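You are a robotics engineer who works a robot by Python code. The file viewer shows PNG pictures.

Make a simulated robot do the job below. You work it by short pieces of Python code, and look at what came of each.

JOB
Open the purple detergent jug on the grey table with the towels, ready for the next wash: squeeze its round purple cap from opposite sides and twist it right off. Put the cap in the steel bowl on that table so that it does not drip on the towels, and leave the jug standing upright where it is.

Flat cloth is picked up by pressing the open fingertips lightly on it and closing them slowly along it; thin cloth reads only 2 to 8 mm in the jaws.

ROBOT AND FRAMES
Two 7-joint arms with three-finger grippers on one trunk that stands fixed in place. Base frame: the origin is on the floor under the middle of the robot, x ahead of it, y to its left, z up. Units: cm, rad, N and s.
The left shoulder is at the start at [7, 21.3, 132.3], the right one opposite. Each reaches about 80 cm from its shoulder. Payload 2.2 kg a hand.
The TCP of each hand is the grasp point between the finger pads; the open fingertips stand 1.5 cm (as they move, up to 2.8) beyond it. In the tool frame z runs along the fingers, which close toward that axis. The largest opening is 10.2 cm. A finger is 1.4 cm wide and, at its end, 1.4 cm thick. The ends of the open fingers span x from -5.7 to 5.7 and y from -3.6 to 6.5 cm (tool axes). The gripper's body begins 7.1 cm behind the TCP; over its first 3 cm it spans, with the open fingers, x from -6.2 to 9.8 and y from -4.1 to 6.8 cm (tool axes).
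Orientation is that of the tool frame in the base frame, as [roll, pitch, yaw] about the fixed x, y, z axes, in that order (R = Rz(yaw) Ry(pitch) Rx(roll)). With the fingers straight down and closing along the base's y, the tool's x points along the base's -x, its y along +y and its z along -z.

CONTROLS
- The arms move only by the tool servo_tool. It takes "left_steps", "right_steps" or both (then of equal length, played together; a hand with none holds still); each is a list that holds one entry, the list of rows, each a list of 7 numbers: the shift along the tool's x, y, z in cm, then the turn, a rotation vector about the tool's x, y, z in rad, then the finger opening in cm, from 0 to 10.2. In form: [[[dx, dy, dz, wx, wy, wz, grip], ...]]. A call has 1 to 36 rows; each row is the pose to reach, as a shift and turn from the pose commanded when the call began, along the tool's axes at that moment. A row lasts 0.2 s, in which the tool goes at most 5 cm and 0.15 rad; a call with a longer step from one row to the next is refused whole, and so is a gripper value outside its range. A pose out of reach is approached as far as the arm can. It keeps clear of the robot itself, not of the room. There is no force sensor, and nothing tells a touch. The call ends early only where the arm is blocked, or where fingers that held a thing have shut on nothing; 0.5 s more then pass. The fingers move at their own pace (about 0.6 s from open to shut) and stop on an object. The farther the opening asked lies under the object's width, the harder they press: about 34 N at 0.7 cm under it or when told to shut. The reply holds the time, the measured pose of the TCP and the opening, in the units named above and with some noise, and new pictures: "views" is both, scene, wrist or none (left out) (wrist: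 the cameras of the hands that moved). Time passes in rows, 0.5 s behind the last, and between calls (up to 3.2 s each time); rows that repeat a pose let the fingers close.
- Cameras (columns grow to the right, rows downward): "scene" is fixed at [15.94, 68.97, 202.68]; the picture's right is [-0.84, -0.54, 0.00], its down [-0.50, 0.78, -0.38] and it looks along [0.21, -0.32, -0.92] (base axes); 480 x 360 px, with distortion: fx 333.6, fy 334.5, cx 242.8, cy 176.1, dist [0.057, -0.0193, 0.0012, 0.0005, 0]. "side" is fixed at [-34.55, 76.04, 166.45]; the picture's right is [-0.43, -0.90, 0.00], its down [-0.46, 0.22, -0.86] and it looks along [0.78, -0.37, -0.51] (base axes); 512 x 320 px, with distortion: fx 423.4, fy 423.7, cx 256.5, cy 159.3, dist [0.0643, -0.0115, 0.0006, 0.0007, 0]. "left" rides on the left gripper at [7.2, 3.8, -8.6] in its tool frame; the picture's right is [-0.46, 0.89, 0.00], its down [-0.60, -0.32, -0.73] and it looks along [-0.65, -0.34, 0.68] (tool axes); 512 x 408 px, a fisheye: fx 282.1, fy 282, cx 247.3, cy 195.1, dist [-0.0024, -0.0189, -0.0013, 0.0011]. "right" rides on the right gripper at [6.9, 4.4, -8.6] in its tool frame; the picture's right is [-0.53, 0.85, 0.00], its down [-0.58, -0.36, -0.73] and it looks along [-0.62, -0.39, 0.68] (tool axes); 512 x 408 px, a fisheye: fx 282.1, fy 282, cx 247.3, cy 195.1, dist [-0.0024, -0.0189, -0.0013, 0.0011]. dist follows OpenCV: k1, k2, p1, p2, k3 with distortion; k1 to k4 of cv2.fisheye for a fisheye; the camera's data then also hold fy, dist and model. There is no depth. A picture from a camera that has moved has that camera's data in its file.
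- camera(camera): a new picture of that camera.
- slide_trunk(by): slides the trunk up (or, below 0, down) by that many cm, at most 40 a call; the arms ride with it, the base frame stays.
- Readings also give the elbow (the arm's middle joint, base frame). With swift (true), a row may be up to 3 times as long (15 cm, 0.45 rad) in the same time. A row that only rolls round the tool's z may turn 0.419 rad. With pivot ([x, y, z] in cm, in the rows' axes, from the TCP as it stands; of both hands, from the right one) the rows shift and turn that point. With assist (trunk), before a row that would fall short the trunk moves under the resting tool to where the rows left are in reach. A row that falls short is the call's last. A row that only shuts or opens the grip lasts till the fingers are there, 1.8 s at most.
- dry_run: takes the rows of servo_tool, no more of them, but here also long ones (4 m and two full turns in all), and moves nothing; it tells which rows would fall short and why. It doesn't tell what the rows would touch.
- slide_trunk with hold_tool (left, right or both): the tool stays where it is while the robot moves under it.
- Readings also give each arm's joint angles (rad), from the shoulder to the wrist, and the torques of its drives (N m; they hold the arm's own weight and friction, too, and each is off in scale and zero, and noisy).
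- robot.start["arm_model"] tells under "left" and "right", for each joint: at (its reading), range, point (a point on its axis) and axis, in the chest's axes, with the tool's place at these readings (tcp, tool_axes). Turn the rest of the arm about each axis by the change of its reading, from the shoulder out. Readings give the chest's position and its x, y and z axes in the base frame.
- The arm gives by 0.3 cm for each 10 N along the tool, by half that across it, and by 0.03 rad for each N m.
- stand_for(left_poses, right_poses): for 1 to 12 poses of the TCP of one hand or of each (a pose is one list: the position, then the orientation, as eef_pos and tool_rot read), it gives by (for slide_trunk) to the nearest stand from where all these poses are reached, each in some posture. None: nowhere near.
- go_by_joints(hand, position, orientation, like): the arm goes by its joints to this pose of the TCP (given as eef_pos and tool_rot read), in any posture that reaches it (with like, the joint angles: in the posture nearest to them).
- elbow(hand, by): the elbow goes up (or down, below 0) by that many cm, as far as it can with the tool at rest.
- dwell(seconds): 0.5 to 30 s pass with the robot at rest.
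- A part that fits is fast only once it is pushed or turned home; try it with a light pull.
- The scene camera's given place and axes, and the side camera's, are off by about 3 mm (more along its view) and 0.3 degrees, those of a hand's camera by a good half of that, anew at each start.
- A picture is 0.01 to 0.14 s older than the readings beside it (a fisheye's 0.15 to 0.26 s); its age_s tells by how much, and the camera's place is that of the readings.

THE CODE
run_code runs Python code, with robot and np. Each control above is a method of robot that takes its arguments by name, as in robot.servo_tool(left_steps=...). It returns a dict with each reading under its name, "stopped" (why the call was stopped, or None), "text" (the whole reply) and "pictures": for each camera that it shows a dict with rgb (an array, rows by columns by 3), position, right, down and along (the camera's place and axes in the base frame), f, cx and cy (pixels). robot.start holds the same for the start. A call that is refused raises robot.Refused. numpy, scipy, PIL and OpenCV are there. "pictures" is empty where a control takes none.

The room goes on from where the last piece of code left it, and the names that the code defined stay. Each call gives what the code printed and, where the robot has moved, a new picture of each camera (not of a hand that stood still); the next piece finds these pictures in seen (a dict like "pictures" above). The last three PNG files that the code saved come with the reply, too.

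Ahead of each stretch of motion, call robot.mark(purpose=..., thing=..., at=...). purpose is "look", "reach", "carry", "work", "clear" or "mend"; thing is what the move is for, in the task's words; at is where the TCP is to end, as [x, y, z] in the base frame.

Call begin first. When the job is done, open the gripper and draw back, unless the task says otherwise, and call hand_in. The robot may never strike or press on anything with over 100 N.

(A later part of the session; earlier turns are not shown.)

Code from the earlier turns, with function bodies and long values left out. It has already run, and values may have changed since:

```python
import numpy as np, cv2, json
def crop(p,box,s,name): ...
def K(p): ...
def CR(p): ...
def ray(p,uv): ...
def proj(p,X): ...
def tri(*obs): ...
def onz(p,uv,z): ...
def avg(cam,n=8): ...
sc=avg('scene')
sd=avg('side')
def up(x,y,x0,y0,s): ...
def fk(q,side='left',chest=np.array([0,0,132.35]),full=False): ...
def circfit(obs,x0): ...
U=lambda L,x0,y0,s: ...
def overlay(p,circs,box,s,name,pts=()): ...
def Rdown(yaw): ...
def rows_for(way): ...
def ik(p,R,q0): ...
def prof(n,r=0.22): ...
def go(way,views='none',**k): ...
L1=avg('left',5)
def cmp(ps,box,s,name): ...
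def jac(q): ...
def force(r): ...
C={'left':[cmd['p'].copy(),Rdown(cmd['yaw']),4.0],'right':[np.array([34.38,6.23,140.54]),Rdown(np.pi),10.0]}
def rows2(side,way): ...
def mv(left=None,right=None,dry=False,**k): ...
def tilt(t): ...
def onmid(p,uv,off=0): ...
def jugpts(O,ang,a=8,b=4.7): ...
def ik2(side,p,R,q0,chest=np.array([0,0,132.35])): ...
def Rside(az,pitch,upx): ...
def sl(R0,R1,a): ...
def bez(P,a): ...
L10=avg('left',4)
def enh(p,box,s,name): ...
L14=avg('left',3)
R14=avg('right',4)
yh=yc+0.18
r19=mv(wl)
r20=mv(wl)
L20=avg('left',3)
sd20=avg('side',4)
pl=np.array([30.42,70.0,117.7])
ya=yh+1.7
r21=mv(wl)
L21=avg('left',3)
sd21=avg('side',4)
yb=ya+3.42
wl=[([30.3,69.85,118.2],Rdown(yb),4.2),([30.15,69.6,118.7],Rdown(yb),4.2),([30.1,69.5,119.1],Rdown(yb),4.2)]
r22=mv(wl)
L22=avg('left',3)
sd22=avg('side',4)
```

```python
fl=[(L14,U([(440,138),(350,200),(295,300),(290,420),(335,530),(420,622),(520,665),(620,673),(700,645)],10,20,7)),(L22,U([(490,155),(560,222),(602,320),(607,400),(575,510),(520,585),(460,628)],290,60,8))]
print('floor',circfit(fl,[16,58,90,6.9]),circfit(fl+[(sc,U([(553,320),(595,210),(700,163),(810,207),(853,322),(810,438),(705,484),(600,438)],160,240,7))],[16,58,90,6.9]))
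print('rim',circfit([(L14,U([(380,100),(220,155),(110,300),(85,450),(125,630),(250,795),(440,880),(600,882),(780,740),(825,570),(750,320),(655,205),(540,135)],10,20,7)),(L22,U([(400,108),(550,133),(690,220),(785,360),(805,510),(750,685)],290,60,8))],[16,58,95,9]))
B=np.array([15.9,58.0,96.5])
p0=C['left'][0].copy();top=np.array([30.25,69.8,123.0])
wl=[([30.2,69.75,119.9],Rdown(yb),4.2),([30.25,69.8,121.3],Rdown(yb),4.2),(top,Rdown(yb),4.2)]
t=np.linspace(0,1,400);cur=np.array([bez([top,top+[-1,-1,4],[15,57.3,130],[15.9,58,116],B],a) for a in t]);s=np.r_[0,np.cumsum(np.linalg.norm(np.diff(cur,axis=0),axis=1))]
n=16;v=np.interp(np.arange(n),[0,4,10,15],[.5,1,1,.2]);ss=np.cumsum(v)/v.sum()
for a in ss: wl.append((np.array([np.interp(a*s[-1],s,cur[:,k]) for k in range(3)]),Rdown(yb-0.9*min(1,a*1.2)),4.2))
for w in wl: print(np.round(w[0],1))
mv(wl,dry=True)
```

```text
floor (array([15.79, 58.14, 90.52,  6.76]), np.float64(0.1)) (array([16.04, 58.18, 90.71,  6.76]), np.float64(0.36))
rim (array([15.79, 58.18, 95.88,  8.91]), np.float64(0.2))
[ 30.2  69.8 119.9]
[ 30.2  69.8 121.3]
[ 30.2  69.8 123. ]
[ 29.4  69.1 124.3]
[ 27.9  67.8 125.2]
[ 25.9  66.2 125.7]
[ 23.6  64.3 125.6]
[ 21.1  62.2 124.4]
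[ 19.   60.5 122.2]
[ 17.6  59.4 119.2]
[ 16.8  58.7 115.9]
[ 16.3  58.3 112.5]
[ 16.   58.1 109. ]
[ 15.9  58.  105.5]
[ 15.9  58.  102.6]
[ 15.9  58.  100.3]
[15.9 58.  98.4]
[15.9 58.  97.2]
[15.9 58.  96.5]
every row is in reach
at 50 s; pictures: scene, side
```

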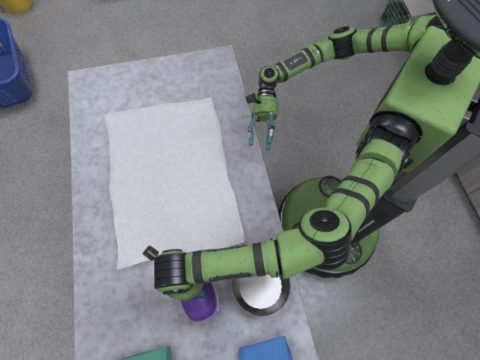

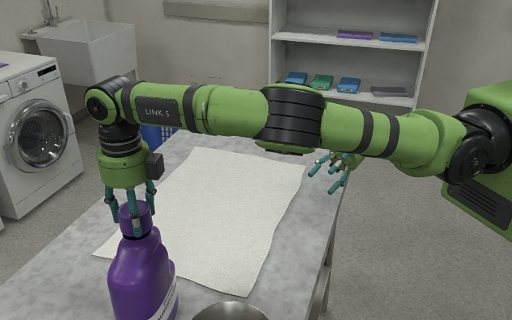

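```python
robot.mark(purpose='carry',thing='round purple cap, into the steel bowl',at=[15.9,58.0,94.1])
r23=mv(wl);print(r23['stopped'])
L23=avg('left',3);sd23=avg('side',4);sc23=avg('scene',4)
overlay(L23,[(15.8,58.15,90.5,6.76),(15.8,58.15,95.9,8.9)],(0,0,512,408),2,'a.png');crop(sd23,(80,180,300,320),5,'b.png')
```

```text
time: 55.1
left_eef_pos: [15.73, 57.94, 96.49]
left_tool_rot: [3.137, -0.001, -0.474]
left_gripper_width: 5.31
left_joint angles: [0.84, 2.005, -1.733, 1.803, 1.744, -0.705, 2.358]
left_joint torques: [-0.39, 9.16, 5.02, -1.79, 0.08, 0.2, -0.12]
left_elbow: [-0.9, 49.51, 138.89]
left joints allow a turn about the tool's z of: [5.236, -0.698]
trunk travel left (down, up): [-86.1, 7.9]
chest position: [-0.06, 0.03, 132.37]
chest axes: [[1.0, 0.0, 0.0], [0.0, 1.0, 0.0], [0.0, 0.0, 1.0]]
None
at 55 s; pictures: scene, left, side, a.png, b.png
```

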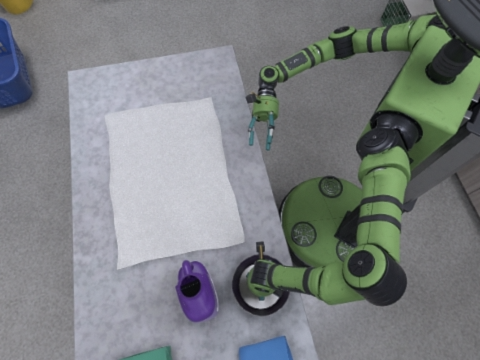

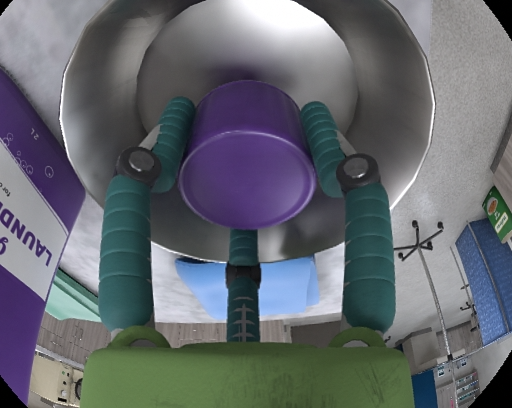

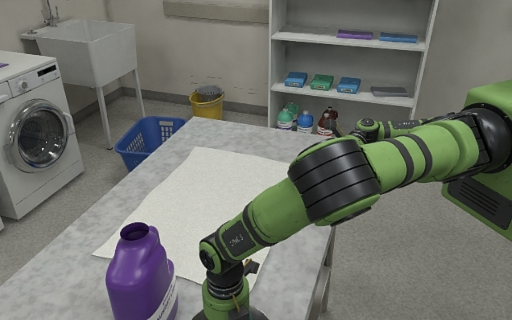

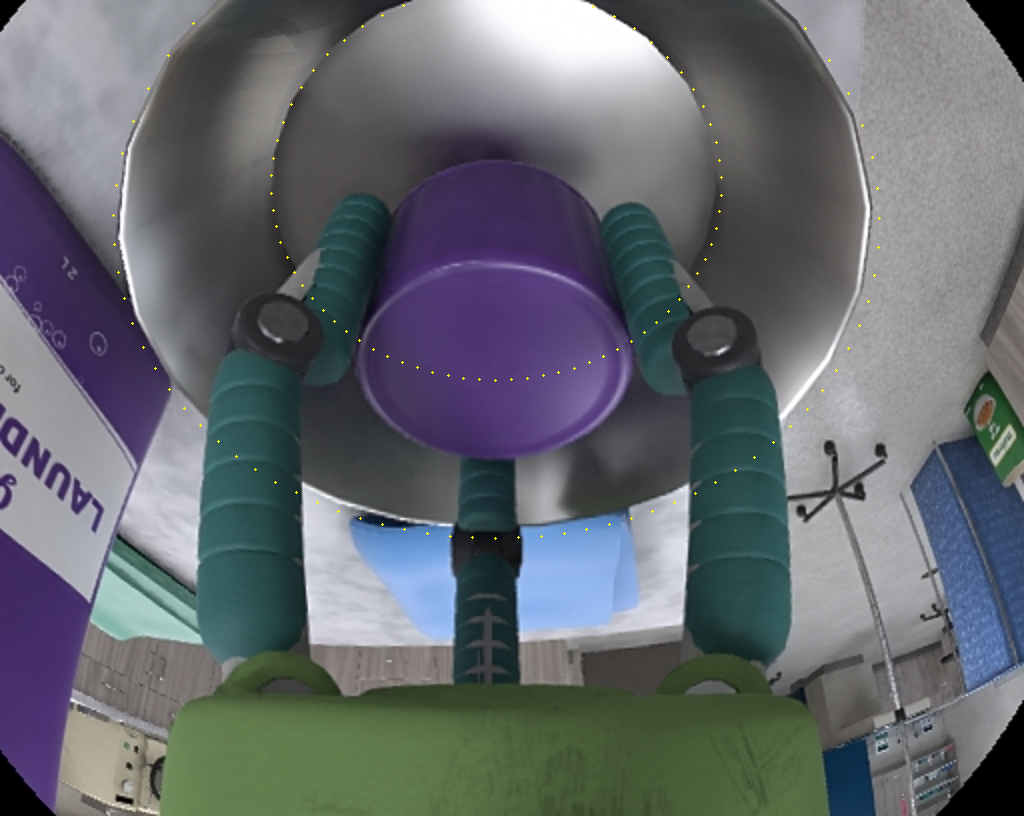

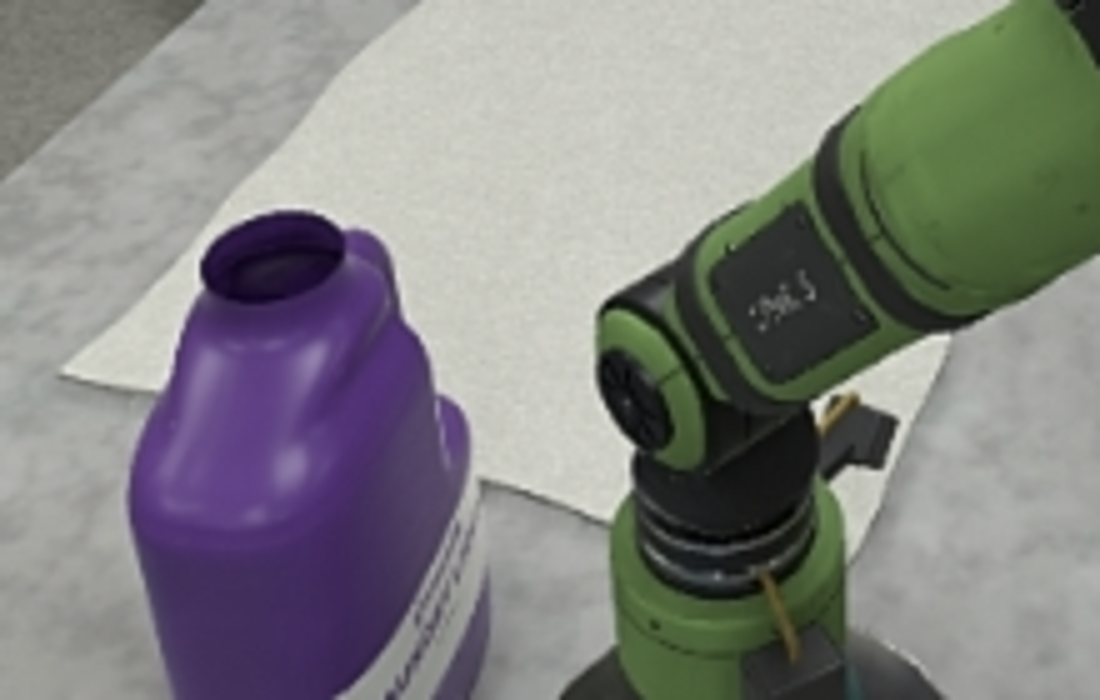

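```python
Rb=C['left'][1]
r24=mv([([15.9,58,z],Rb,4.2) for z in (95.7,94.9,94.3,93.95,93.75)]);print(r24['stopped'],np.array(r24['left_joint torques'])-r23['left_joint torques'],fk(r24['left_joint angles'])[0])
```

```text
time: 56.6
left_eef_pos: [15.93, 57.96, 93.73]
left_tool_rot: [3.138, -0.002, -0.474]
left_gripper_width: 5.31
left_joint angles: [0.853, 1.934, -1.805, 1.754, 1.724, -0.642, 2.377]
left_joint torques: [-0.29, 9.92, 4.73, -1.04, -0.01, 0.09, -0.06]
left_elbow: [0.33, 50.62, 136.94]
left joints allow a turn about the tool's z of: [5.411, -0.524]
trunk travel left (down, up): [-86.1, 7.9]
chest position: [-0.07, 0.03, 132.32]
chest axes: [[1.0, 0.0, 0.0001], [0.0, 1.0, 0.0], [-0.0001, 0.0, 1.0]]
None [ 0.1   0.76 -0.29  0.75 -0.09 -0.11  0.06] [15.8652218  57.98611333 93.73353126]
at 57 s; pictures: scene, left, side
```

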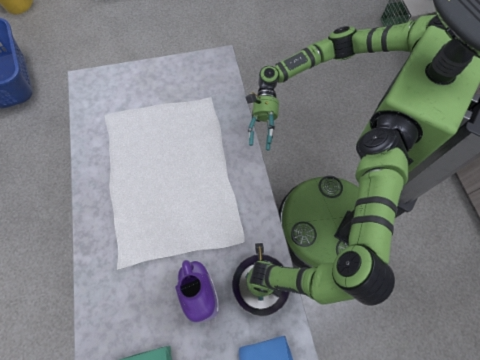

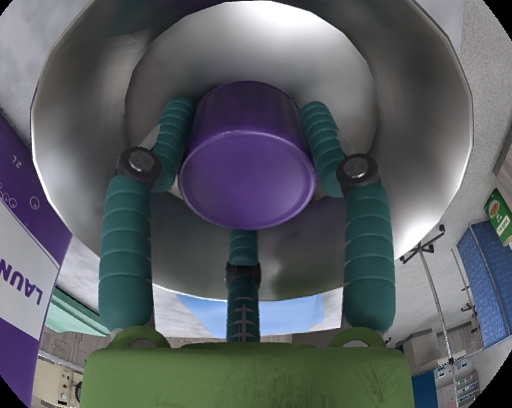

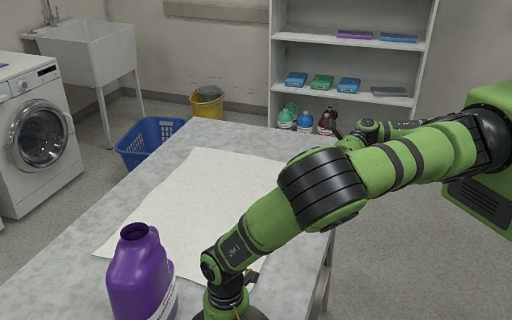

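```python
L24=avg('left',3)
print(circfit([(L23,U([(400,4),(330,50),(285,125),(275,190),(290,265),(600,5),(670,62),(710,135),(716,195),(695,265)],0,0,2)),(L24,np.array([(250,1),(200,10),(160,35),(135,70),(126,110),(130,140),(300,12),(345,42),(370,85),(376,120),(371,148)],float))],[16,58,90,6.8]))
r25=mv([([15.9,58,z],Rb,4.2) for z in (93.5,93.3)]);print(r25['stopped'],np.array(r25['left_joint torques'])-r24['left_joint torques'],fk(r25['left_joint angles'])[0])
```

```text
(array([16.  , 57.69, 91.1 ,  6.3 ]), np.float64(0.32))
time: 57.2
left_eef_pos: [15.93, 57.96, 93.68]
left_tool_rot: [3.14, -0.006, -0.471]
left_gripper_width: 5.31
left_joint angles: [0.857, 1.932, -1.813, 1.749, 1.733, -0.634, 2.368]
left_joint torques: [-0.81, 7.97, 3.47, -1.71, -0.02, 0.06, -0.13]
left_elbow: [0.33, 50.62, 136.94]
left joints allow a turn about the tool's z of: [5.411, -0.524]
trunk travel left (down, up): [-86.1, 7.9]
chest position: [-0.11, -0.23, 132.31]
chest axes: [[1.0, 0.0, 0.0003], [0.0, 1.0, 0.001], [-0.0003, -0.001, 1.0]]
None [-0.52 -1.95 -1.26 -0.67 -0.01 -0.03 -0.07] [15.87437811 58.01614059 93.60009067]
at 57 s; pictures: scene, side
```

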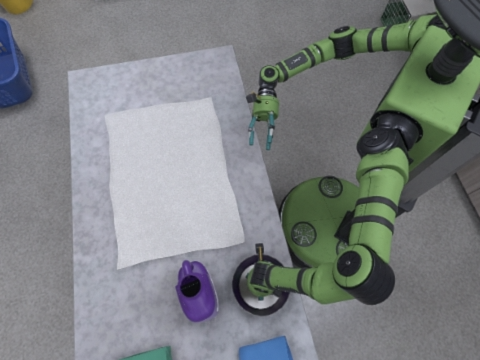

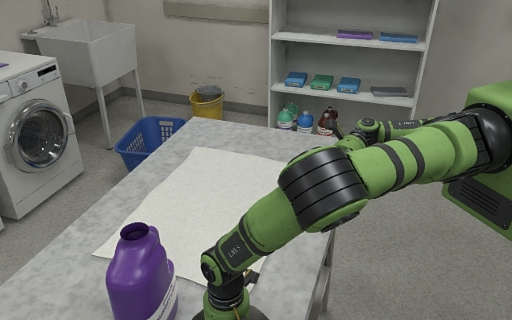

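```python
e=np.array([19,47,122.]);s0=np.array([15.9,58,93.3])
robot.mark(purpose='clear',thing='round purple cap in the steel bowl',at=e.tolist())
wl=[(s0,Rb,8.0)]+[(bez([s0,[15.9,58,108],[15.9,58,119],e],a),Rb,8.0) for a in prof(14,.3)]
r26=mv(wl);print(r26['stopped'])
scE=avg('scene',6);sdE=avg('side',6)
cmp([sc,scE],(100,230,320,360),3,'a.png');cmp([sd,sdE],(80,190,290,320),3,'b.png')
```

```text
time: 60.8
left_eef_pos: [18.89, 46.85, 121.86]
left_tool_rot: [-3.137, 0.002, -0.47]
left_gripper_width: 7.74
left_joint angles: [0.883, 2.435, -0.915, 2.25, 2.061, -1.379, 2.609]
left_joint torques: [-2.44, 6.12, 6.29, -3.04, 0.18, 0.29, -0.08]
left_elbow: [-8.45, 42.53, 147.16]
left joints allow a turn about the tool's z of: [5.76, -0.524]
trunk travel left (down, up): [-86.1, 7.9]
chest position: [-0.04, -0.0, 132.13]
chest axes: [[1.0, 0.0, 0.0001], [0.0, 1.0, 0.0], [-0.0001, 0.0, 1.0]]
None
at 61 s; pictures: scene, left, side, a.png, b.png
```

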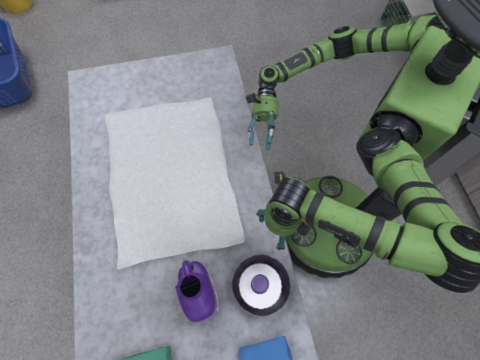

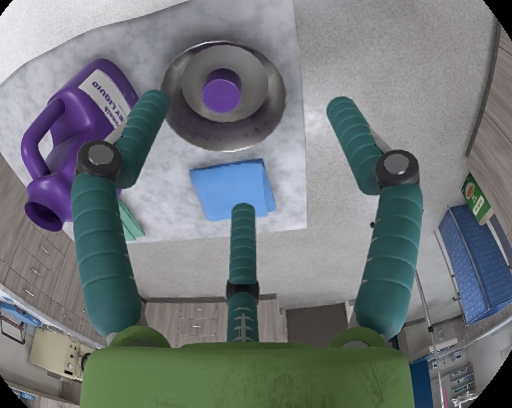

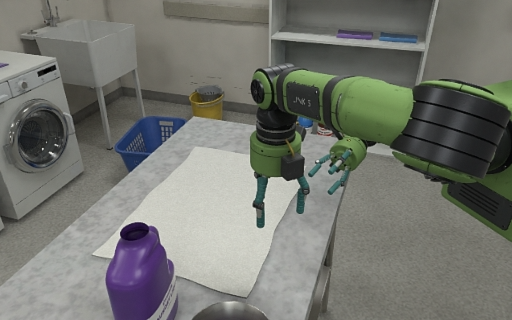

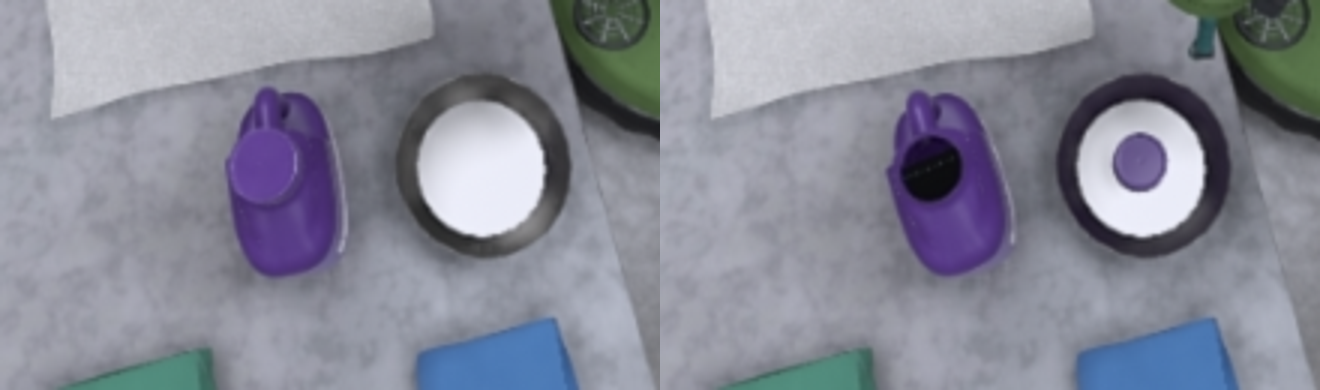

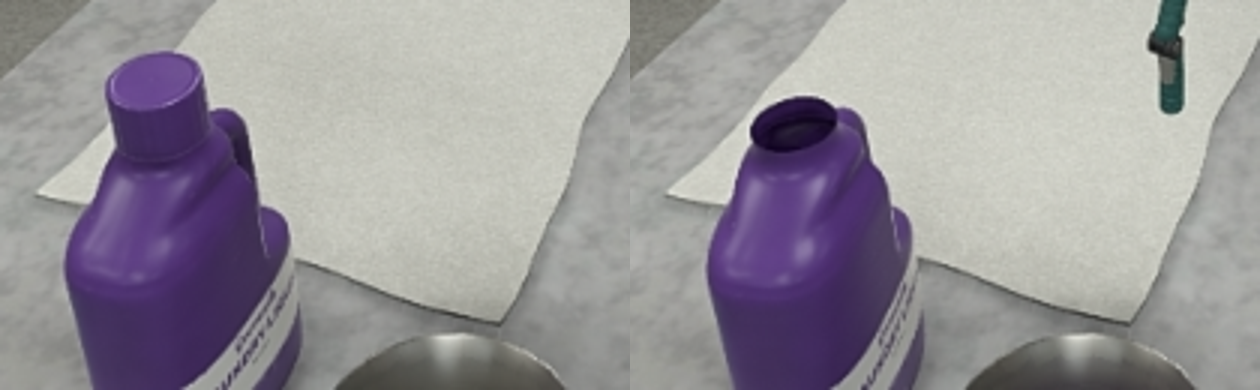

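Request:
hand_in()

```text
Handed in.
```

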